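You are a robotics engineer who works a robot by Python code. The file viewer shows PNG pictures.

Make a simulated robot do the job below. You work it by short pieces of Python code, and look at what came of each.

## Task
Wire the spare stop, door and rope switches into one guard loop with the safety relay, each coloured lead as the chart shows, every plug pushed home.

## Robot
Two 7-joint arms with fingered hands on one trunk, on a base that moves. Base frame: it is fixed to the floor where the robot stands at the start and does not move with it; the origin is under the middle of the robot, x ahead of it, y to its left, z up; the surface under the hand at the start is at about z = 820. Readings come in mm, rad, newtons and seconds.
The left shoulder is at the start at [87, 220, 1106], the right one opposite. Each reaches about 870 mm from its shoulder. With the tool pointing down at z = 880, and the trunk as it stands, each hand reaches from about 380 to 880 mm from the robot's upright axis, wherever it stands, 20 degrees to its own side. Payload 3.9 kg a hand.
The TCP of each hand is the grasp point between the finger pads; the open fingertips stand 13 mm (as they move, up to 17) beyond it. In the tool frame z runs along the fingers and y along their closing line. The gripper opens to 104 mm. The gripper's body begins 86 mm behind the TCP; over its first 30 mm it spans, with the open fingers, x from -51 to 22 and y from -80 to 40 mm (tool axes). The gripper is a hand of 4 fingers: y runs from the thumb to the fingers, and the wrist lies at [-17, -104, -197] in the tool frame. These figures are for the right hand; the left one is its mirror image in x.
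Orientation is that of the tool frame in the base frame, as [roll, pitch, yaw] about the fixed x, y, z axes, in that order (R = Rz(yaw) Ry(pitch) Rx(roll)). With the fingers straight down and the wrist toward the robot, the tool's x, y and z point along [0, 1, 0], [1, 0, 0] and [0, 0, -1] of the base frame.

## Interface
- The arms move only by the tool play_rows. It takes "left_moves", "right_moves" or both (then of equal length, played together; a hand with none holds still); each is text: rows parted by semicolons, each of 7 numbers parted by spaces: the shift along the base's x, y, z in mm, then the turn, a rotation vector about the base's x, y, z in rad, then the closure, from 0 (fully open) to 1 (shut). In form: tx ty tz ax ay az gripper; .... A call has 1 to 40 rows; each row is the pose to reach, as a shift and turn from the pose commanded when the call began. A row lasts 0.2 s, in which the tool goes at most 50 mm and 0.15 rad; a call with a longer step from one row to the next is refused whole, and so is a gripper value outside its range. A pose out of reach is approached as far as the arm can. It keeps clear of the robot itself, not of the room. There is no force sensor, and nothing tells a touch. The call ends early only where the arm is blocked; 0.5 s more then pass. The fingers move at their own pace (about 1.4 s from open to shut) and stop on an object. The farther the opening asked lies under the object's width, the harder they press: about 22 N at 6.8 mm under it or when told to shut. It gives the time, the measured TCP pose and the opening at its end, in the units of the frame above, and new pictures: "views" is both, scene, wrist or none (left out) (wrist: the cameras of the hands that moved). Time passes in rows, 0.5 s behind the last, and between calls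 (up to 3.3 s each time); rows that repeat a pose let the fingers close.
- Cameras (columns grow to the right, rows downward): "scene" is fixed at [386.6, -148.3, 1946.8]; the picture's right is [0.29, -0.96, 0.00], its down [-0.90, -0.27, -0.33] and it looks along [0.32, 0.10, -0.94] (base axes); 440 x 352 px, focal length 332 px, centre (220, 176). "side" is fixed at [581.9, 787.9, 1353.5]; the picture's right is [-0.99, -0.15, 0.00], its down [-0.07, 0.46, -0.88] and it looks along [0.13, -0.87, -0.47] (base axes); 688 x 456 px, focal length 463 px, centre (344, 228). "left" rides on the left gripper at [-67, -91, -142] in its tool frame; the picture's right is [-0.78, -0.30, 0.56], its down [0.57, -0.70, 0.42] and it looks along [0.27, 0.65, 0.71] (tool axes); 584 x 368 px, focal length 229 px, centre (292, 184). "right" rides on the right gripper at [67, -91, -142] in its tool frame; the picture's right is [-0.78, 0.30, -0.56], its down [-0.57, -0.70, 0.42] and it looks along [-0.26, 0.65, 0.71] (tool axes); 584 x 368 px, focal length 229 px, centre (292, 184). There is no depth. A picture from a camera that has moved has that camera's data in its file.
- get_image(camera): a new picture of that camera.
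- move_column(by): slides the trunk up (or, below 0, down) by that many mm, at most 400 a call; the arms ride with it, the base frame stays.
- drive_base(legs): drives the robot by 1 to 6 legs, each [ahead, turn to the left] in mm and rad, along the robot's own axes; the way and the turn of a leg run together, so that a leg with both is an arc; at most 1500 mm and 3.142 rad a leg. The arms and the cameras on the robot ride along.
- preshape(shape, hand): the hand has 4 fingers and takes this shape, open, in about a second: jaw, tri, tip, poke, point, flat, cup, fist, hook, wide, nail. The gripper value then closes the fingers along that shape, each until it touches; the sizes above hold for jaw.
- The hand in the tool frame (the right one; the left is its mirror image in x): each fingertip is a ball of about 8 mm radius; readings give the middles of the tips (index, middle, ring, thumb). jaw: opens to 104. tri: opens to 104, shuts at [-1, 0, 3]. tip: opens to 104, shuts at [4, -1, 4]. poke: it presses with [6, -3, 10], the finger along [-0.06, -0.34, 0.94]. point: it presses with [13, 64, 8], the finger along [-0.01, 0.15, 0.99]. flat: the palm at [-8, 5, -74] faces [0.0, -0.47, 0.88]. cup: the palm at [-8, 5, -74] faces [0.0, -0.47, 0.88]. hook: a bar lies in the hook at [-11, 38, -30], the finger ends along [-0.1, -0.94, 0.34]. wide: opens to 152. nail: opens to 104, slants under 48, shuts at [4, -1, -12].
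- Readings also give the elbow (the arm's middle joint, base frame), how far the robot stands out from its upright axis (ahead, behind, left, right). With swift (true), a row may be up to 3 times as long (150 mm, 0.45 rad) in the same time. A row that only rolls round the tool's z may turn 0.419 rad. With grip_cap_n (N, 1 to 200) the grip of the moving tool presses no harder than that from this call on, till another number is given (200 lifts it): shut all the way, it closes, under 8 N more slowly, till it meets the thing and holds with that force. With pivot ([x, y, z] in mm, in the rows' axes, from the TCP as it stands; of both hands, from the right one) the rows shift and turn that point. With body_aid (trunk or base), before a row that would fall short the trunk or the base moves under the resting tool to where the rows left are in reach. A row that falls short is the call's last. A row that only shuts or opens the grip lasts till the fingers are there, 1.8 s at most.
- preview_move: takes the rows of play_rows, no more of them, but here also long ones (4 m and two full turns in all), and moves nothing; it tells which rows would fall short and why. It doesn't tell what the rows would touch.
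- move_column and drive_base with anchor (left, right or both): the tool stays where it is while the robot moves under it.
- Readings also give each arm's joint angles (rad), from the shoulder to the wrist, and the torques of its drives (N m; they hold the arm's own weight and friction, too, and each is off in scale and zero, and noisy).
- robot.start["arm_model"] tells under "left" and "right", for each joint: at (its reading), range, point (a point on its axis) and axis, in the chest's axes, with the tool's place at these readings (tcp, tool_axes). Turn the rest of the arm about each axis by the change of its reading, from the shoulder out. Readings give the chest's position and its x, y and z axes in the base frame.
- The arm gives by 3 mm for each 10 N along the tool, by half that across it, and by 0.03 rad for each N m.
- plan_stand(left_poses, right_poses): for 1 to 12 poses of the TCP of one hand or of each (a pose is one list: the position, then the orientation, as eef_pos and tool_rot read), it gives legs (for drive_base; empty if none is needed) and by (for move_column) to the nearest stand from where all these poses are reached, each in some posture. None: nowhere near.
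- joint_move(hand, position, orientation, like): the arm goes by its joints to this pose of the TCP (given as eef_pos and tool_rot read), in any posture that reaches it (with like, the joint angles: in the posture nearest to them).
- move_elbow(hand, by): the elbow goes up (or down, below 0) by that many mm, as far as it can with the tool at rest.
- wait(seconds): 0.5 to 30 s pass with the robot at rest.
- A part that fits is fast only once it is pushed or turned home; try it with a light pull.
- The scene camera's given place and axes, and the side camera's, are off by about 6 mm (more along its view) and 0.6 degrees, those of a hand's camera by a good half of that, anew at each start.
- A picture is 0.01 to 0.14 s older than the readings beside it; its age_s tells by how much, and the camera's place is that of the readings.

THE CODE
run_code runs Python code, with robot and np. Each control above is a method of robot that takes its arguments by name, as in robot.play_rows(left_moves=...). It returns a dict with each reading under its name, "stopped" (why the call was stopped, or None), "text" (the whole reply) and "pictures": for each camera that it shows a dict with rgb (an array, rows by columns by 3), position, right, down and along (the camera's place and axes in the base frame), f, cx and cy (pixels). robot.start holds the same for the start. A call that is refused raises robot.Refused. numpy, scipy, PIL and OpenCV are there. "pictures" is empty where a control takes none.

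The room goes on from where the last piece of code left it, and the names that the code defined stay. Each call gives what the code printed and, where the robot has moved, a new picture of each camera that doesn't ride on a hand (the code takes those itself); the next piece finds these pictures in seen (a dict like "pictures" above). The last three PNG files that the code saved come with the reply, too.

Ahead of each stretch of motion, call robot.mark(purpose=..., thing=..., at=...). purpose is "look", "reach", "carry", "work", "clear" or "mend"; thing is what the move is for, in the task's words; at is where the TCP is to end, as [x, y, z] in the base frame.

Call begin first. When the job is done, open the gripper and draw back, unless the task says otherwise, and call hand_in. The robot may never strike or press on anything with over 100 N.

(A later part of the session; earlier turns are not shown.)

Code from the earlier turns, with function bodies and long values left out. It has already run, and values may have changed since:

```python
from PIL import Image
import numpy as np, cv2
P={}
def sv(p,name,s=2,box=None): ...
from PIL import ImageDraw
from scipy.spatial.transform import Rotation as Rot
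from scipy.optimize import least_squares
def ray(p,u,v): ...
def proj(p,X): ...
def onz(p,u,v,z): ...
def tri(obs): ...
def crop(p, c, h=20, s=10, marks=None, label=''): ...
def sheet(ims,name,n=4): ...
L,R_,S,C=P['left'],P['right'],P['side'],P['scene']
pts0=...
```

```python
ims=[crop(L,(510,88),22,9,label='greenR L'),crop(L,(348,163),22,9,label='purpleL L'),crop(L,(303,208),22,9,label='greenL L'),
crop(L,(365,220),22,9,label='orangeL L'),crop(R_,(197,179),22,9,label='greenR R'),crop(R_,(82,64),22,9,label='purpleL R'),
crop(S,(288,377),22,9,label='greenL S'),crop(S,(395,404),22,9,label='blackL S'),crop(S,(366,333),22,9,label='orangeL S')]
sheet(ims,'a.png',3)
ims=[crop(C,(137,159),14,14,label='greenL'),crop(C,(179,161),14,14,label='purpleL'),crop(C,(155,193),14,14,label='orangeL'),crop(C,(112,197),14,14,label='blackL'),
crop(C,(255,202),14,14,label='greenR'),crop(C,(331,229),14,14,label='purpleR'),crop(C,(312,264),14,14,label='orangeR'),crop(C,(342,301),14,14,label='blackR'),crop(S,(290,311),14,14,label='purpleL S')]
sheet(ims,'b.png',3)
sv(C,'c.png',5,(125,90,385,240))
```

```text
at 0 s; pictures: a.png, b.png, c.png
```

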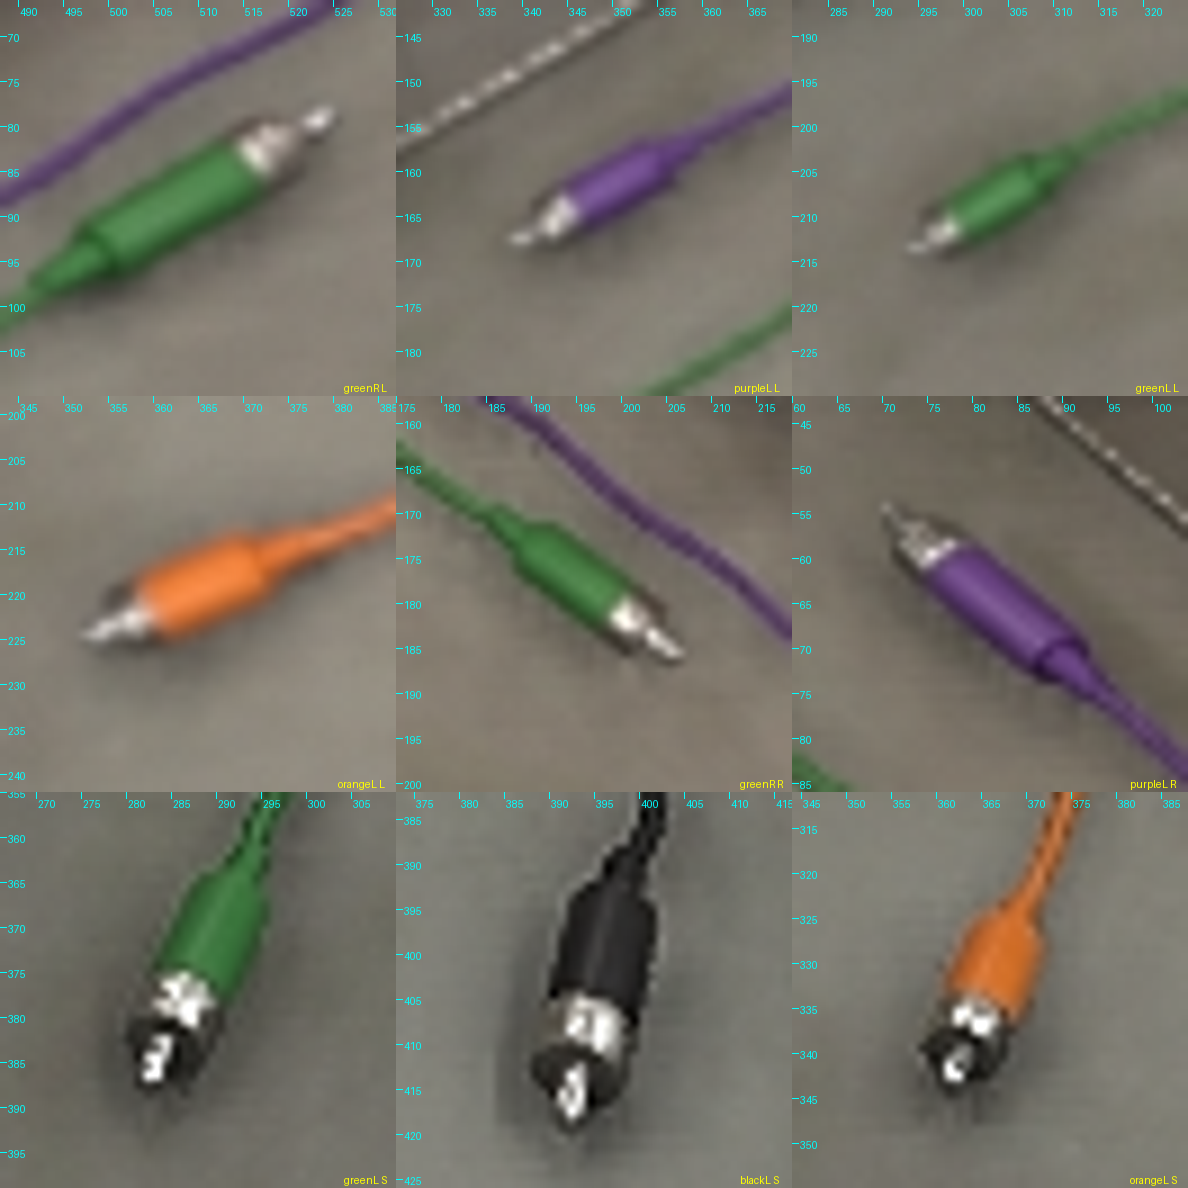

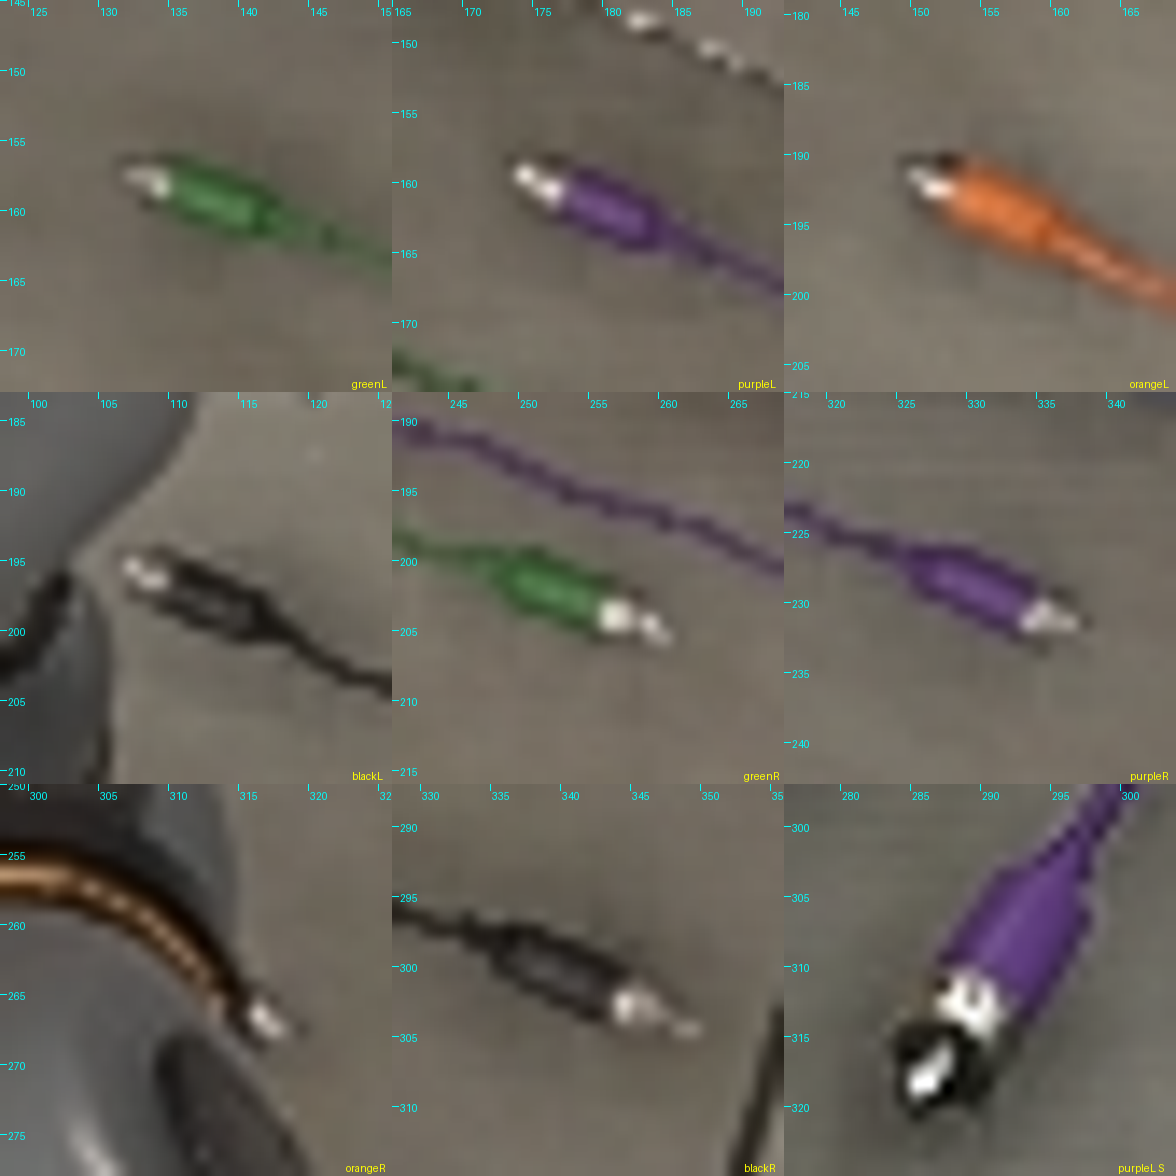

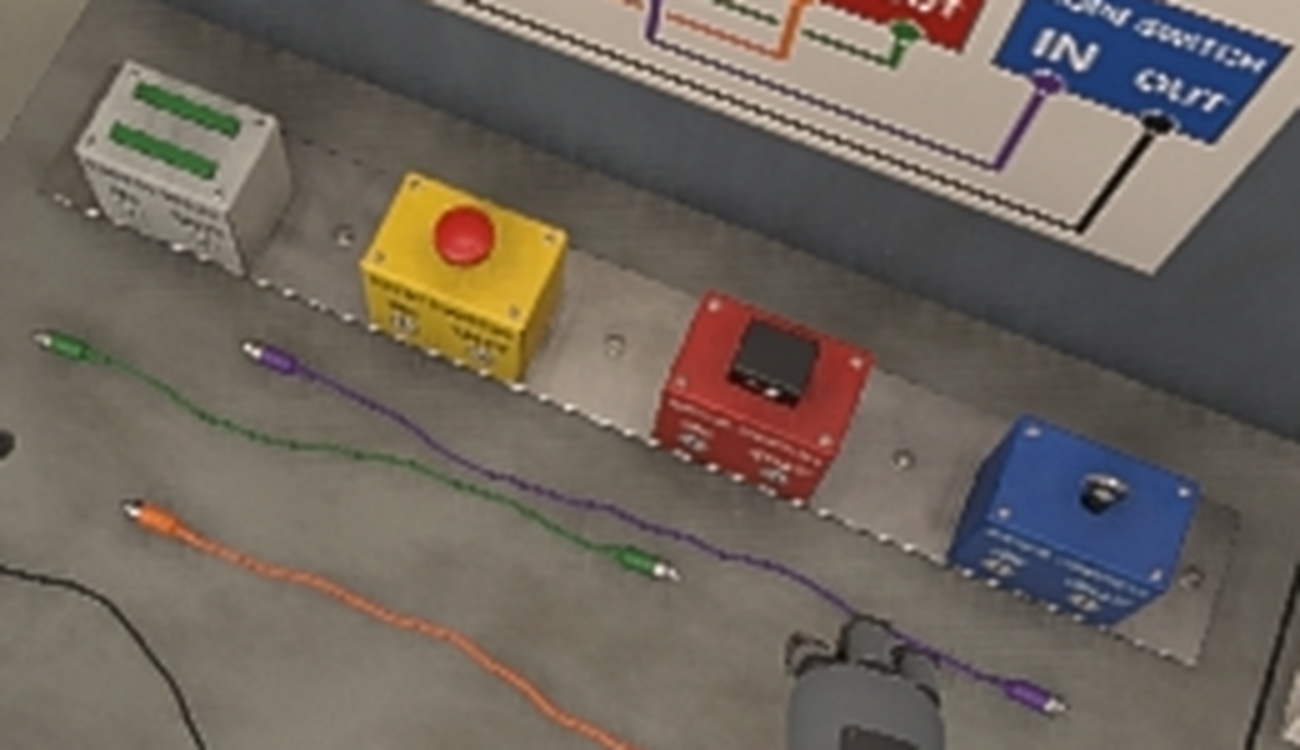

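```python
VIEWS={'L0':('left',L),'R0':('right',R_),'S0':('side',S),'C0':('scene',C)}
OBS=[]
def add(view,d,s=1,o=(0,0),sig=0.5):
    for k,(u,v) in d.items(): OBS.append((view,k,o[0]+u/s,o[1]+v/s,sig))
add('C0',dict(relBL=(132,72),relBR=(259,122),relFL=(91,149),relFR=(218,198),stBL=(415,184),stBR=(550,238),stFL=(379,258),stFR=(514,313),
 doBL=(714,305),doBR=(856,362),doFL=(681,382),doFR=(825,441),roBL=(1033,432),roBR=(1184,491),roFL=(1004,513),roFR=(1156,575),
 p1=(345,236),p2=(615,345),p3=(904,460),c_ropeIN=(1047,84),c_ropeOUT=(1158,123),c_doorOUT=(906,33),cBR=(1153,274),kR=(1079,230),puR=(998,168),puL=(652,38),orR=(785,55),grR=(895,66),
 stopIN=(404,322),stopOUT=(481,354),doorIN=(695,440),doorOUT=(774,473),ropeIN=(1003,564),ropeOUT=(1085,601)),5,(125,90),0.4)
add('C0',dict(cTL=(508,28),cTR=(1209,270),cBL=(547,239),c_relIN=(578,164),c_relOUT=(636,186),c_stopIN=(713,215),c_stopOUT=(773,238),c_doorIN=(855,267),kL=(590,246),orL=(640,228)),3,(0,0),0.5)
add('L0',dict(relBR=(176,466),relFR=(197,531),stBL=(351,343),stBR=(521,222),stFL=(389,402),stFR=(575,277),doBL=(760,54),doFL=(841,98),p1=(342,526),p2=(678,313),cBL=(71,353),kL=(122,277),orL=(146,106)),4,(250,0),0.4)
add('L0',dict(c_relIN=(485,37)),2)
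add('L0',dict(relOUT=(308.9,156.9),stopIN=(369.0,119.7),stopOUT=(395.0,103.7),doorIN=(475.6,53.6),doorOUT=(511.3,31.6)),sig=0.2)
add('R0',dict(stFL=(281,75),stBR=(409,138),stFR=(370,155),doBL=(494,218),doFL=(457,250),doBR=(560,281),doFR=(523,311),p2=(417,242),p3=(549,360),c_ropeIN=(728,145),c_ropeOUT=(768,190),c_doorOUT=(671,82),c_doorIN=(625,31),puR=(661,209),puL=(515,55),orR=(588,90),grR=(650,111),cTR=(957,118)),2,sig=0.6)
add('R0',dict(relOUT=(72.2,14.7),stopIN=(141.9,76.1),stopOUT=(165.9,96.9),doorIN=(224.9,148.9),doorOUT=(245.3,166.7),ropeIN=(295.5,210.8)),sig=0.2)
add('S0',dict(relBL=(161,695),relFL=(306,724),relFR=(436,575),stBL=(439,418),stFL=(557,435),stFR=(640,343),doBL=(620,239),doFL=(719,251),doFR=(776,188),roBL=(744,112),roFL=(829,122),roFR=(871,78)),4,(130,130),0.5)
add('S0',dict(cTL=(39,160),cTR=(807,33),cBL=(239,948),cBR=(840,513),c_relIN=(247,547),c_relOUT=(349,499),c_stopIN=(462,449),c_stopOUT=(536,414),c_doorIN=(621,376),c_doorOUT=(679,351),c_ropeIN=(744,321),c_ropeOUT=(788,300),kL=(316,853),kR=(805,510),orL=(380,655),orR=(636,503),puL=(566,611),puR=(757,489),grR=(685,414)),4,(70,10),0.5)
add('S0',dict(relOUT=(243.6,317.7),relIN=(225.9,341.5),stopIN=(281.4,266.8),stopOUT=(292.6,251.8),doorIN=(317.6,218.0),doorOUT=(325.4,207.6),ropeIN=(343.2,183.4),ropeOUT=(349.0,175.6)),sig=0.3)
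add('L0',dict(relIN=(290.0,168.9)),sig=1.5)
# plug barrel centres
add('L0',dict(greenR=(506.8,88.6),purpleL=(350.8,161.9),greenL=(303.5,208.3),orangeL=(365.2,218.8)),sig=0.5)
add('R0',dict(greenR=(194.3,176.8),purpleL=(83.4,65.6)),sig=0.5)
add('S0',dict(greenL=(289.4,371.3),blackL=(396.2,400.2),orangeL=(366.6,330.6),purpleL=(292.4,308.4)),sig=0.7)
add('C0',dict(greenL=(138.5,159.6),purpleL=(180.4,162.0),orangeL=(156.3,193.8),blackL=(113.2,198.2),greenR=(252.3,202.2),purpleR=(330.4,228.8),blackR=(339.7,300.6)),sig=0.4)
add('S0',dict(greenR=(890,418),purpleR=(961,238),blackR=(1263,217)),4,(130,130),0.7)
CAMS=['left','right','side','scene']
DEL={c:np.zeros(6) for c in CAMS}
def corr(cam,p,d=None):
    d=DEL[cam] if d is None else d
    Rm=np.stack([p['right'],p['down'],p['along']],1).astype(float)
    U,_,Vt=np.linalg.svd(Rm);Rm=U@Vt
    R2=Rm@Rot.from_rotvec(d[3:]).as_matrix()
    q=dict(p);q['position']=np.array(p['position'])+Rm@d[:3];q['right'],q['down'],q['along']=R2.T
    return q
PT={}
def BA(extra=None,verbose=True):
    global PT
    names=sorted({o[1] for o in OBS if sum(1 for q in OBS if q[1]==o[1])>=2})
    ob=[o for o in OBS if o[1] in names]
    X0=[PT[n] if n in PT else tri([(VIEWS[o[0]][1],o[2],o[3]) for o in ob if o[1]==n])[0] for n in names]
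    idx={n:i for i,n in enumerate(names)}
    byv={v:[o for o in ob if o[0]==v] for v in VIEWS}
    byv={v:(np.array([idx[o[1]] for o in l]),np.array([[o[2],o[3]] for o in l]),np.array([o[4] for o in l]),l) for v,l in byv.items() if l}
    pr={'left':[2,2,2,.004,.004,.004],'right':[2,2,2,.004,.004,.004],'side':[4,4,8,.007,.007,.007],'scene':[4,4,8,.007,.007,.007]}
    def f(x,raw=False):
        D={c:x[6*i:6*i+6]*[1,1,1,1e-3,1e-3,1e-3] for i,c in enumerate(CAMS)};X=x[24:].reshape(-1,3);r=[];rw=[]
        for v,(ii,uv,sg,l) in byv.items():
            cam,p=VIEWS[v];e=proj(corr(cam,p,D[cam]),X[ii])-uv
            r.append((e/sg[:,None]).ravel());rw+=list(zip(l,e))
        if raw: return rw
        for c in CAMS: r.append(D[c]/pr[c])
        if extra: r.append(extra({n:X[i] for n,i in idx.items()}))
        return np.concatenate(r)
    x0=np.concatenate([np.concatenate([DEL[c]*[1,1,1,1e3,1e3,1e3] for c in CAMS]),np.ravel(X0)])
    s=least_squares(f,x0,loss='soft_l1',f_scale=2)
    for i,c in enumerate(CAMS): DEL[c]=s.x[6*i:6*i+6]*[1,1,1,1e-3,1e-3,1e-3]
    PT.update({n:s.x[24+3*i:27+3*i] for n,i in idx.items()})
    if verbose:
        print('cost',s.cost,len(s.fun)-len(s.x))
        for c in CAMS: print(c,np.round(DEL[c][:3],1),np.round(DEL[c][3:],4))
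        for o,e in f(s.x,True):
            if np.linalg.norm(e)/o[4]>2.5: print(' big',o[:2],np.round(e,1))
    return s
SOCK=['relIN','relOUT','stopIN','stopOUT','doorIN','doorOUT','ropeIN','ropeOUT']
PLUGS=['greenL','purpleL','orangeL','blackL','greenR','purpleR','blackR']
def extra(X):
    r=[]
    for grp in (SOCK,PLUGS,['p1','p2','p3'],[n for n in X if n[-2:] in('BL','BR','FL','FR') and n[0]!='c']):
        z=np.array([X[n][2] for n in grp]);r+=list((z-z.mean())/0.4)
    return np.array(r)
np.set_printoptions(suppress=True,precision=2,linewidth=150)
s=BA(extra)
for n in sorted(PT): print(n,PT[n])
```

```text
cost 73.31033860118839 169
left [-0.2  0.2  2.5] [ 0.  0. -0.]
right [ 2.7  0.7 -2.4] [-0.    0.   -0.01]
side [2.2 3.1 6.1] [ 0.   -0.    0.01]
scene [-3.  -2.   6.3] [ 0.   -0.01  0.  ]
 big ('R0', 'doFL') [ 3.1 -3.9]
 big ('R0', 'doFR') [ 5.9 -0.9]
 big ('C0', 'relFL') [-0.  -1.2]
blackL [579.58 319.15 831.57]
blackR [ 476.64 -490.54  831.51]
cBL [1019.97  197.92  972.58]
cBR [ 941.5  -414.19  971.1 ]
cTL [1021.06  195.84 1271.33]
cTR [ 941.64 -414.63 1270.52]
c_doorIN [ 974.85 -149.78 1122.99]
c_doorOUT [ 966.32 -213.44 1122.98]
c_relIN [1013.75  143.15 1123.  ]
c_relOUT [1004.92   79.63 1123.7 ]
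c_ropeIN [ 955.9  -296.46 1123.12]
c_ropeOUT [ 948.26 -359.66 1123.23]
c_stopIN [ 993.93   -3.03 1123.13]
c_stopOUT [ 985.26  -66.05 1123.62]
doBL [ 859.15 -152.14  933.42]
doBR [ 845.84 -250.1   933.31]
doFL [ 799.55 -144.43  933.28]
doFR [ 785.62 -241.68  933.2 ]
doorIN [ 789.17 -163.98  861.26]
doorOUT [ 781.64 -222.98  861.19]
grR [ 967.33 -215.   1088.11]
greenL [740.72 288.17 831.58]
greenR [ 704.45 -150.18  831.66]
kL [1014.01  143.03  988.74]
kR [ 948.56 -359.66  989.27]
orL [1005.82   78.64 1054.17]
orR [ 976.86 -151.39 1055.35]
orangeL [636.8  179.56 831.6 ]
p1 [884.78 124.44 828.82]
p2 [856.96 -91.59 828.83]
p3 [ 829.7  -309.02  828.81]
puL [ 986.3   -67.27 1023.43]
puR [ 958.03 -296.58 1021.62]
purpleL [774.1  138.46 831.49]
purpleR [ 690.23 -421.61  831.52]
relBL [915.97 281.31 933.39]
relBR [904.12 182.57 933.33]
relFL [855.83 289.35 933.26]
relFR [843.26 190.75 933.35]
relIN [844.11 270.39 861.37]
relOUT [836.71 211.61 861.4 ]
roBL [ 831.67 -369.36  933.39]
roFL [ 772.88 -361.53  933.31]
roFR [ 759.44 -458.99  933.24]
ropeIN [ 762.   -381.42  861.35]
ropeOUT [ 753.85 -439.82  861.43]
stBL [888.15  64.57 933.38]
stBR [875.35 -34.59 933.29]
stFL [828.6   71.82 933.3 ]
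stFR [815.87 -26.9  933.24]
stopIN [816.3   53.32 861.54]
stopOUT [808.91  -5.8  861.5 ]
at 0 s; pictures: none, as the robot has not moved
```

```python
robot.mark(purpose='reach',thing='green lead plugs',at=[741,288,830])
r=robot.preshape(shape='tip',hand='left')
r=robot.preshape(shape='tip',hand='right')
print(r['text'])
for c in ['left','right','side']:
    P[c]=robot.get_image(camera=c)['pictures'][c]
sv(P['left'],'left.png',2);sv(P['right'],'right.png',2);sv(P['side'],'side.png',4,(370,0,620,230))
```

```text
clock: 1.8
left_eef_pos: [527.1, 200.3, 1120.6]
left_tool_rot: [-3.14, -0.001, 1.57]
left_finger_gap: 97.9
left_shape: tip
left_fingertips: [[-12.0, 57.4, 3.0], [10.5, -3.2, -46.6], [30.2, -6.9, -54.4], [0.2, -59.7, 0.8]]
left_joint angles: [0.979, 0.963, -0.232, 2.169, 1.094, -2.011, 0.93]
left_joint torques: [14.46, 6.36, 5.88, 0.87, -1.06, 0.39, -0.01]
left_elbow: [298.8, 416.1, 1059.1]
right_eef_pos: [537.3, -251.5, 1136.6]
right_tool_rot: [3.141, -0.002, 1.569]
right_finger_gap: 98.1
right_shape: tip
right_fingertips: [[12.3, 57.8, 3.1], [-10.9, -3.4, -40.3], [-29.7, -6.5, -51.2], [0.0, -59.9, 1.3]]
right_joint angles: [1.196, 1.539, -0.578, 2.124, 1.494, -1.541, 0.906]
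right_joint torques: [14.3, 5.36, 6.62, -1.08, -1.14, 0.6, 0.07]
right_elbow: [200.0, -477.5, 1173.7]
trunk travel left (down, up): [-550.0, 390.0]
robot x, y, heading: [1.1, -2.7, 0.002]
stands out: [605.0, 235.0, 495.0, 548.0]
chest position: [1.2, -0.5, 1097.1]
chest axes: [[1.0, 0.0, -0.0001], [0.0, 1.0, 0.0], [0.0001, 0.0, 1.0]]
at 2 s; pictures: scene, side, left.png, right.png, side.png
```

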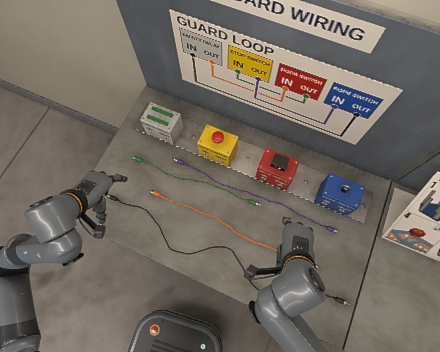

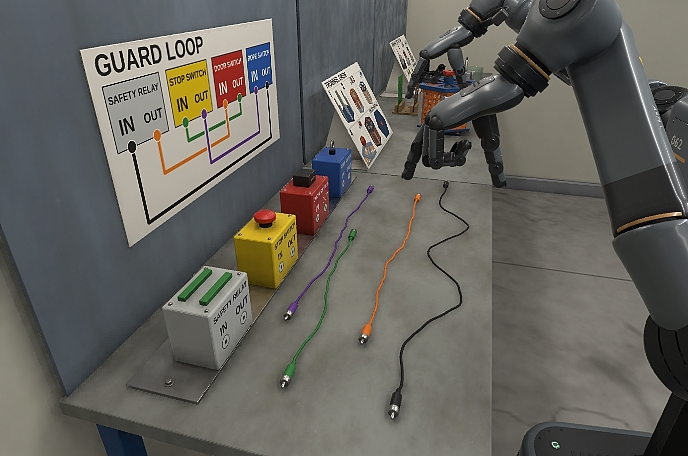

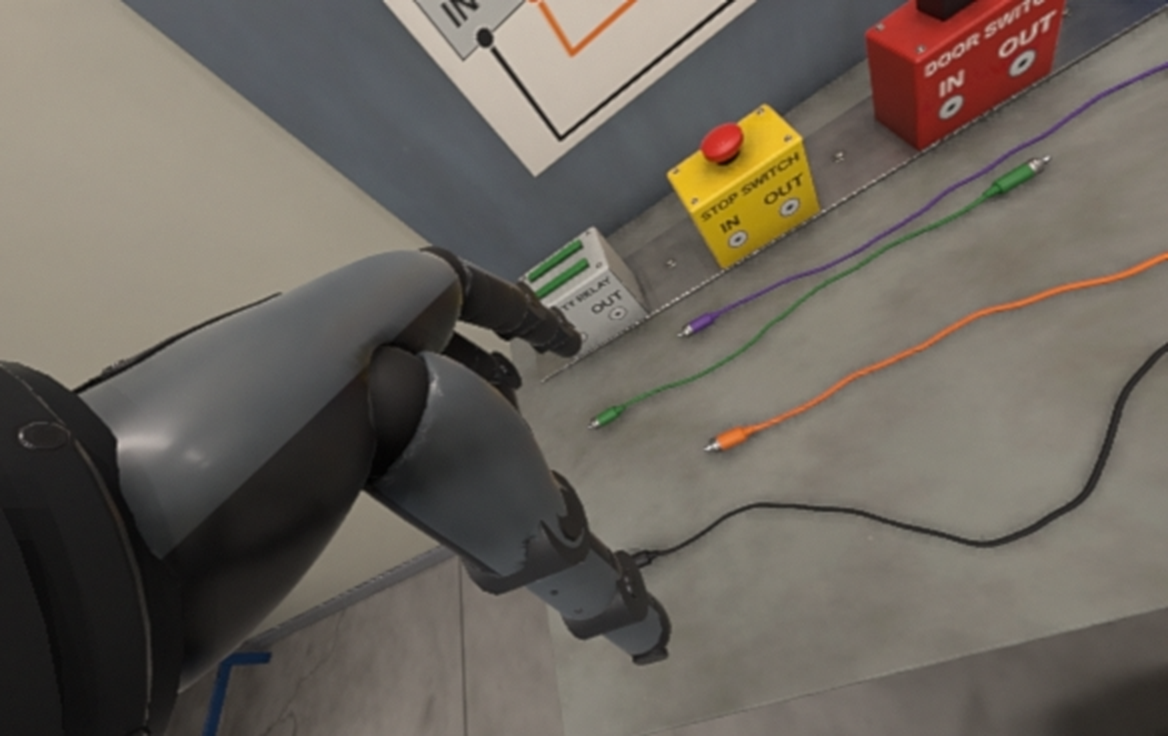

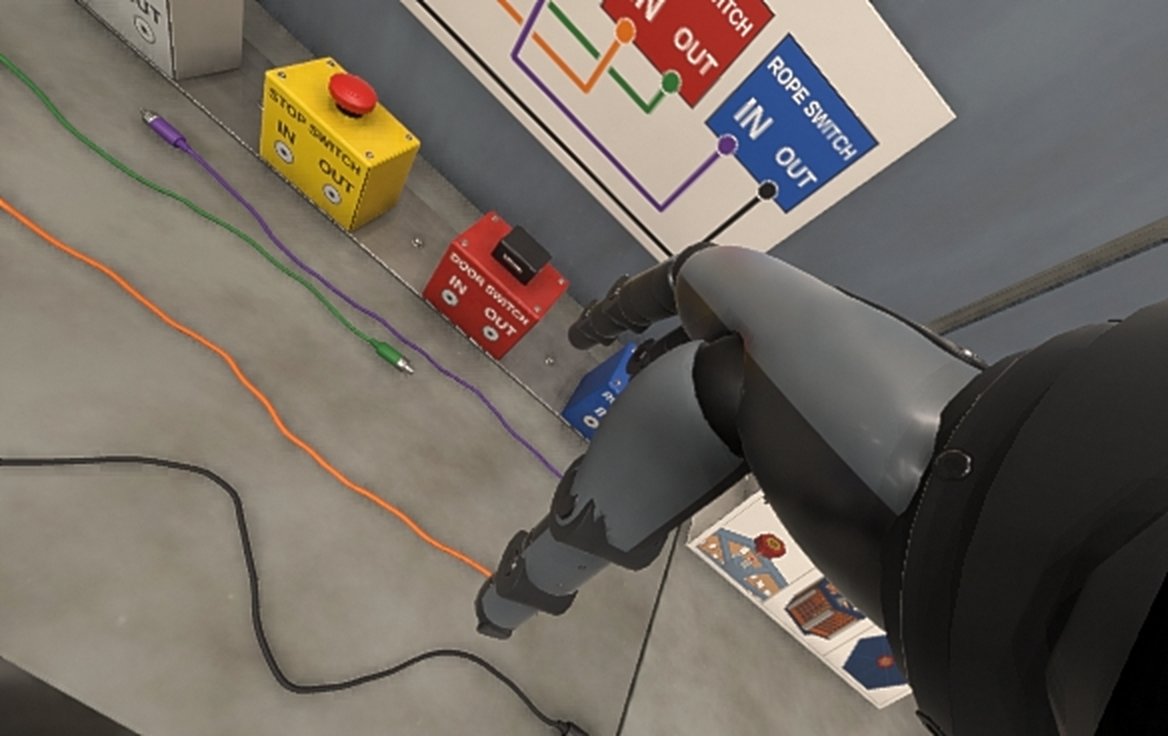

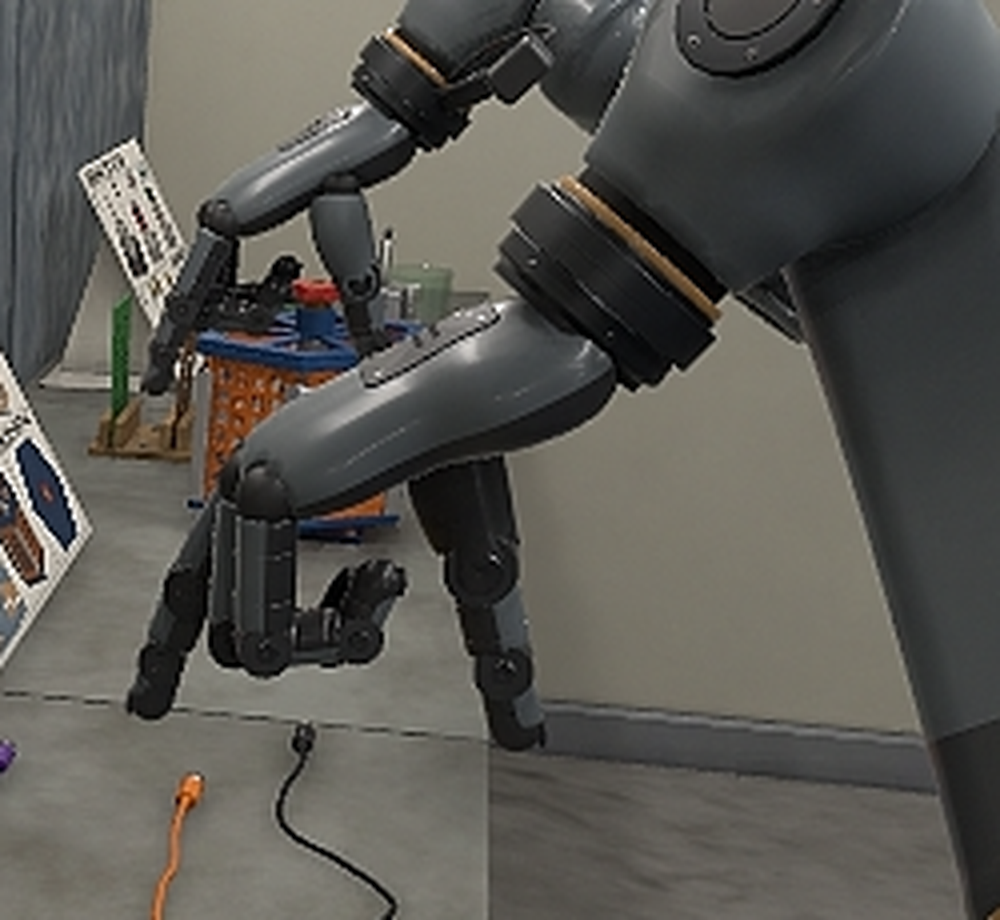

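```python
Cc=corr('scene',C);Sc=corr('side',S)
for uv in [(315,712),(560,828),(745,915),(1030,1045),(440,258),(1175,540),(300,485)]:
    print(uv,onz(Cc,uv[0]/3,uv[1]/3,822))
print('side edge',onz(Sc,492,440,822),onz(Sc,492,200,822),onz(Sc,61,402,822))
for z in (250,300,350): print('base',onz(Cc,480/3,930/3,z),onz(Cc,630/3,975/3,z),onz(Cc,560/3,945/3,z))
AM=robot.start['arm_model']
def FK(h,q,chest=np.array([1.3,-0.5,1097.1]),yaw=0,pts=False):
    m=AM[h];Rm=np.eye(3);t=np.zeros(3);out=[]
    for i in range(7):
        a=np.array(m['axis'][i]);a=a/np.linalg.norm(a);p=np.array(m['point'][i])
        out.append(Rm@p+t)
        Ri=Rot.from_rotvec(a*(q[i]-m['at'][i])).as_matrix()
        t=t+Rm@(p-Ri@p);Rm=Rm@Ri
    Rz=Rot.from_euler('z',yaw).as_matrix()
    pos=Rz@(Rm@np.array(m['tcp'])+t)+chest;Rt=Rz@Rm@np.array(m['tool_axes']).T
    if pts: return pos,Rt,[Rz@o+chest for o in out]
    return pos,Rt
def IK(h,pos,Rt,q0,chest=np.array([1.3,-0.5,1097.1]),yaw=0,w=0.02,margin=0.0):
    rg=np.array(AM[h]['range']);lo=rg[:,0]+margin;hi=rg[:,1]-margin
    def f(q):
        p,Rr=FK(h,q,chest,yaw)
        return np.concatenate([(p-pos)/10,Rot.from_matrix(Rr@Rt.T).as_rotvec()*20,w*(q-q0)])
    s=least_squares(f,np.clip(q0,lo+1e-3,hi-1e-3),bounds=(lo,hi),max_nfev=60)
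    return s.x,np.linalg.norm(s.fun[:3])*10,np.linalg.norm(s.fun[3:6])/20
def Rgrasp(h,d,a,roll=0):
    # d: plug direction (to the tip); a>0: fingers lean toward the tip; ring side toward the tip
    d=np.array(d,float);d/=np.linalg.norm(d)
    dn=np.array([0,0,-1.]);dn-=d*(d@dn);dn/=np.linalg.norm(dn)
    dn=Rot.from_rotvec(d*roll).apply(dn)
    z=np.sin(a)*d+np.cos(a)*dn; ring=np.cos(a)*d-np.sin(a)*dn
    x=ring if h=='left' else -ring
    return np.stack([x,np.cross(z,x),z],1)
def pose6(p,Rm): return list(map(float,p))+list(map(float,Rot.from_matrix(Rm).as_euler('xyz')))
nrm=np.array([np.cos(np.radians(-7.24)),np.sin(np.radians(-7.24)),0]);lat=np.array([-nrm[1],nrm[0],0])
PT['orangeR']=onz(Cc,311,264.3,831.5);print(PT['orangeR'])
a=np.radians(45)
lp=[pose6(PT[k],Rgrasp('left',lat,a)) for k in ['greenL','purpleL','orangeL','blackL']]+[pose6(PT[k]-nrm*27,Rgrasp('left',nrm,a)) for k in ['stopIN','stopOUT','relOUT','relIN']]
rp=[pose6(PT[k],Rgrasp('right',-lat,a)) for k in ['greenR','purpleR','orangeR','blackR']]+[pose6(PT[k]-nrm*27,Rgrasp('right',nrm,a)) for k in ['doorOUT','ropeIN','doorIN','ropeOUT']]
try:
    r=robot.plan_stand(left_poses=lp,right_poses=rp);print(r['text'])
except Exception as e: print(e)
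```

```text
(315, 712) [446.57 295.82 822.  ]
(560, 828) [407.89  -8.82 822.  ]
(745, 915) [ 381.28 -222.62  822.  ]
(1030, 1045) [ 346.86 -527.44  822.  ]
(440, 258) [1048.41  377.43  822.  ]
(1175, 540) [ 926.24 -598.94  822.  ]
(300, 485) [695.82 424.28 822.  ]
side edge [453.15 357.54 822.  ] [ 356.32 -414.35  822.  ] [1051.39  383.09  822.  ]
base [234.29 131.78 250.  ] [ 241.23 -114.55  250.  ] [250.35   3.61 250.  ]
base [238.88 123.61 300.  ] [ 245.61 -115.43  300.  ] [254.47  -0.76 300.  ]
base [243.47 115.45 350.  ] [ 250.   -116.31  350.  ] [258.58  -5.13 350.  ]
[ 558.36 -383.22  831.5 ]
legs: [[150.0, 0.0]]
by: 0.0
at 2 s; pictures: scene, side
```

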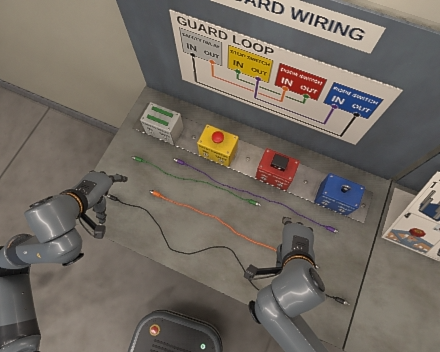

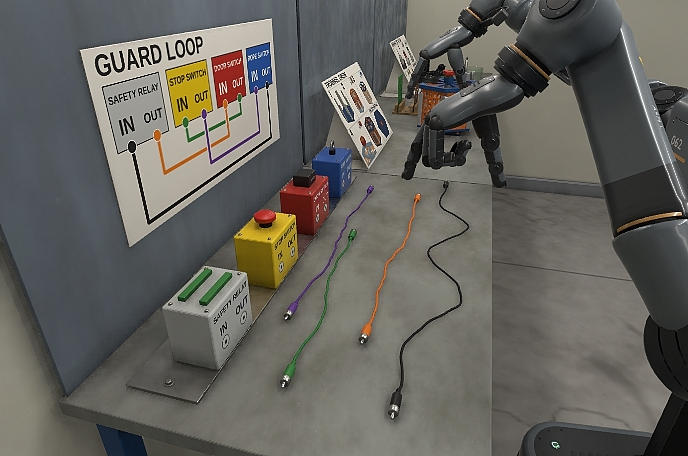

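```python
qL0=np.array(robot.start['left_joint angles']);qR0=np.array(robot.start['right_joint angles'])
def best(h,pos,Rt,chest,yaw,q0):
    for mg in (0.35,0.2,0.1,0.0):
        q,ep,er=IK(h,pos,Rt,q0,chest,yaw,margin=mg)
        if ep<1.5 and er<0.01: break
    return q,ep,er,mg
for (bx,by_,yaw,dz) in [(120,0,0,0),(150,-8,-0.126,0),(150,-8,-0.126,80),(150,-8,-0.126,-60)]:
    chest=np.array([1.3+bx,by_,1097+dz]);print('---',bx,yaw,dz)
    for h,pl,so,sg,q0 in [('left',['greenL','purpleL','orangeL','blackL'],['stopIN','stopOUT','relOUT','relIN'],1,qL0),('right',['greenR','purpleR','orangeR','blackR'],['doorOUT','ropeIN','doorIN','ropeOUT'],-1,qR0)]:
        for k,s_ in zip(pl,so):
            q,ep,er,mg=best(h,PT[k],Rgrasp(h,sg*lat,a),chest,yaw,q0)
            q2,ep2,er2,mg2=best(h,PT[s_]-nrm*27,Rgrasp(h,nrm,a),chest,yaw,q)
            print(k,q,round(ep,1),mg,FK(h,q,chest,yaw,True)[2][3].round(),'|',q2,round(ep2,1),mg2)
```

```text
--- 120 0 0
greenL [ 0.75  0.99 -1.06  1.87  0.17 -1.52  0.69] 0.0 0.35 [380. 427. 994.] | [ 0.94  0.96 -1.03  1.82  1.23 -0.57 -0.95] 0.0 0.35
purpleL [ 1.08  0.62 -1.31  1.58  0.28 -1.66  0.82] 0.0 0.35 [ 464.  317. 1005.] | [ 1.41  0.95 -1.66  1.79  0.87 -0.23 -0.28] 0.0 0.35
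orangeL [ 1.23  0.98 -1.65  2.21  0.42 -1.81  1.21] 0.0 0.2 [ 440.  394. 1078.] | [ 1.4   1.28 -1.86  1.49  0.02  0.46  0.44] 0.0 0.35
blackL [-0.11  0.55 -0.43  2.31 -0.45 -1.57  0.1 ] 0.0 0.2 [186. 363. 842.] | [ 0.61  1.   -0.4   1.53  1.71 -0.98 -1.73] 0.0 0.35
greenR [ 1.66  0.68 -1.95  1.82  0.95 -1.66  1.46] 0.0 0.35 [ 490. -289. 1157.] | [ 1.37  1.48 -1.84  1.91  0.16  0.02  0.38] 0.0 0.35
purpleR [ 0.8   1.37 -1.22  1.98  0.35 -1.45  0.94] 0.0 0.35 [ 331. -482. 1073.] | [ 0.88  1.68 -1.39  1.67 -0.09  0.45  0.48] 0.0 0.35
orangeR [-0.09  0.86 -0.4   2.31 -0.25 -1.72  0.44] 0.0 0.2 [ 194. -434.  897.] | [ 0.42  0.84 -0.47  2.    0.89 -0.88 -0.92] 0.0 0.35
blackR [-0.35  2.47 -0.65  2.51  0.1  -1.03  1.8 ] 0.0 0.0 [ 258. -422. 1297.] | [ 0.31  1.56 -0.68  1.45 -0.43  0.68  0.67] 0.0 0.35
--- 150 -0.126 0
greenL [ 0.49  1.22 -0.88  2.09  0.16 -1.55  0.75] 0.0 0.35 [ 397.  441. 1008.] | [ 0.76  1.25 -0.97  2.06  1.1  -0.49 -0.77] 0.0 0.35
purpleL [ 1.27  0.95 -1.62  1.9   0.51 -1.66  1.13] 0.0 0.35 [ 523.  334. 1085.] | [ 1.44  1.22 -1.82  1.95  0.26 -0.16  0.33] 0.0 0.35
orangeL [ 0.07  0.39 -0.63  2.18 -0.63 -1.81  0.21] 0.0 0.2 [307. 290. 825.] | [ 0.3   1.25 -0.3   1.88  1.7  -0.76 -1.53] 0.0 0.35
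blackL [-0.4  -0.3  -0.14  2.41 -0.8  -1.17 -0.54] 1.5 0.1 [164. 122. 831.] | [ 0.24  0.77  0.17  1.75  1.41 -1.28 -1.7 ] 0.0 0.35
greenR [ 1.72  0.5  -1.94  1.8   0.99 -1.66  1.48] 0.0 0.35 [ 496. -290. 1161.] | [ 1.44  1.33 -1.87  1.93  0.14 -0.03  0.41] 0.0 0.35
purpleR [ 0.89  1.23 -1.28  1.99  0.31 -1.52  0.91] 0.0 0.35 [ 335. -495. 1056.] | [ 1.08  1.57 -1.56  1.71 -0.17  0.41  0.54] 0.0 0.35
orangeR [ 0.02  0.77 -0.56  2.31 -0.33 -1.75  0.39] 0.0 0.2 [ 198. -430.  879.] | [ 0.48  0.68 -0.55  2.    0.82 -0.96 -0.94] 0.0 0.35
blackR [-0.28 -0.3   0.12  2.41 -0.58 -1.16 -0.72] 1.1 0.1 [ 161. -150.  822.] | [ 0.33  0.45  0.35  1.77  1.13 -1.54 -1.76] 0.0 0.35
--- 150 -0.126 80
greenL [ 0.47  1.13 -1.03  1.94  0.03 -1.45  0.87] 0.0 0.35 [ 398.  429. 1062.] | [ 1.01  1.24 -1.53  1.87  0.42 -0.11 -0.09] 0.0 0.35
purpleL [ 0.83  0.76 -1.29  1.69  0.13 -1.65  0.94] 0.0 0.35 [ 487.  324. 1044.] | [ 1.08  1.11 -1.59  1.83  0.19 -0.18  0.19] 0.0 0.35
orangeL [ 0.    0.46 -0.71  2.04 -0.63 -1.66  0.42] 0.0 0.35 [286. 311. 909.] | [ 0.39  1.28 -0.59  1.78  1.83 -0.56 -1.71] 0.0 0.35
blackL [-0.4   0.92 -0.48  2.31 -0.46 -1.42  0.6 ] 0.0 0.2 [ 198.  431. 1000.] | [ 0.51  1.37 -0.98  1.39 -0.41  0.61  0.51] 0.0 0.35
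greenR [ 1.5   0.42 -1.94  1.64  0.81 -1.66  1.49] 0.0 0.35 [ 498. -286. 1166.] | [ 1.08  1.21 -1.63  1.75 -0.18 -0.01  0.55] 0.0 0.35
purpleR [ 0.84  1.12 -1.4   1.84  0.2  -1.43  1.02] 0.0 0.35 [ 344. -482. 1104.] | [ 0.83  1.43 -1.41  1.61 -0.09  0.36  0.34] 0.0 0.35
orangeR [ 0.01  0.87 -0.73  2.16 -0.35 -1.61  0.64] 0.0 0.35 [ 191. -447.  975.] | [ 0.75  0.99 -1.14  1.89  0.66 -0.44 -0.5 ] 0.0 0.35
blackR [-0.41  1.42 -0.5   2.31 -0.23 -1.3   0.99] 0.0 0.2 [ 117. -514. 1123.] | [ 0.48  1.35 -0.91  1.4  -0.49  0.61  0.57] 0.0 0.35
--- 150 -0.126 -60
greenL [ 0.49  1.22 -0.72  2.16  0.24 -1.65  0.63] 0.0 0.35 [398. 442. 952.] | [ 0.7   1.21 -0.7   2.1   1.22 -0.7  -0.85] 0.0 0.35
purpleL [ 1.48  1.03 -1.69  1.99  0.68 -1.66  1.13] 0.0 0.35 [ 522.  335. 1081.] | [ 1.67  1.29 -1.92  2.05  0.61 -0.18  0.12] 0.0 0.35
orangeL [ 0.93  1.2  -1.28  2.48  0.38 -2.01  1.08] 0.0 0.0 [459. 411. 999.] | [ 0.75  1.61 -0.78  1.91  2.12 -0.58 -1.61] 0.0 0.35
blackL [-0.22 -0.28 -0.12  2.51 -0.8  -1.39 -0.67] 0.0 0.0 [211. 125. 760.] | [ 0.42  0.51  0.39  1.78  1.17 -1.63 -1.67] 0.0 0.35
greenR [ 1.87  0.57 -1.92  1.87  1.11 -1.66  1.44] 0.0 0.35 [ 484. -292. 1148.] | [ 1.79  1.37 -2.13  2.    0.32  0.01  0.38] 0.0 0.35
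purpleR [ 0.95  1.29 -1.2   2.07  0.42 -1.58  0.84] 0.0 0.35 [ 332. -500. 1021.] | [ 1.26  1.65 -1.63  1.73 -0.28  0.48  0.73] 0.0 0.35
orangeR [ 0.01  0.15 -0.3   2.31 -0.69 -1.69 -0.23] 0.0 0.2 [ 219. -276.  750.] | [ 0.46  0.09 -0.16  2.    0.58 -1.47 -1.28] 0.0 0.35
blackR [-0.17 -0.07  0.1   2.51 -0.51 -1.46 -0.65] 0.0 0.0 [ 173. -219.  748.] | [ 0.39  0.54  0.34  1.81  1.2  -1.59 -1.64] 0.0 0.35
at 2 s; pictures: none, as the robot has not moved
```

```python
ST={}
def upd(r):
    ST.update({k:v for k,v in r.items() if k not in('pictures',)})
    if r.get('stopped'): print('STOPPED:',r['stopped'])
    return r
def cur(h): return np.array(ST[h+'_eef_pos'],float),Rot.from_euler('xyz',ST[h+'_tool_rot']).as_matrix()
VST={}
def snap(tag,cams=('left','right')):
    for c in cams:
        r=upd(robot.get_image(camera=c));p=r['pictures'][c];P[c]=p
        k={'left':'L','right':'R','side':'S','scene':'C'}[c]+str(tag);VIEWS[k]=(c,p);VST[k]=dict(ST)
def V(k): return corr(*VIEWS[k])
def brief():
    for h in('left','right'):
        print(h,ST[h+'_eef_pos'],ST[h+'_tool_rot'],'gap',ST[h+'_finger_gap'],'tips',ST[h+'_fingertips'][0],ST[h+'_fingertips'][3],'\n   q',ST[h+'_joint angles'],'elbow',ST[h+'_elbow'],'tq',ST[h+'_joint torques'])
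    print('t',ST['clock'],'base',ST['robot x, y, heading'],'chest',ST['chest position'])
robot.mark(purpose='reach',thing='purple lead plugs',at=[657,200,1210])
upd(robot.move_column(by=90))
upd(robot.drive_base(legs=[[130,0]]))
snap(1)
brief()
sv(P['left'],'left.png',2);sv(P['right'],'right.png',2)
```

```text
left [653.5, 196.6, 1212.8] [3.141, 0.0, 1.565] gap 97.9 tips [-12.0, 57.4, 3.0] [0.2, -59.7, 0.8] 
   q [0.981, 0.963, -0.232, 2.169, 1.094, -2.011, 0.93] elbow [427.9, 414.3, 1144.3] tq [14.04, 6.34, 5.94, 0.67, -1.15, 0.52, 0.05]
right [663.5, -255.6, 1228.8] [3.139, -0.001, 1.564] gap 98.2 tips [12.3, 57.8, 3.1] [0.0, -59.9, 1.3] 
   q [1.197, 1.541, -0.579, 2.124, 1.494, -1.541, 0.906] elbow [325.8, -481.4, 1264.1] tq [12.94, 5.61, 6.44, -0.75, -1.23, 0.72, 0.12]
t 4.9 base [127.8, -2.9, -0.005] chest [127.1, -1.0, 1186.6]
at 5 s; pictures: scene, side, left.png, right.png
```

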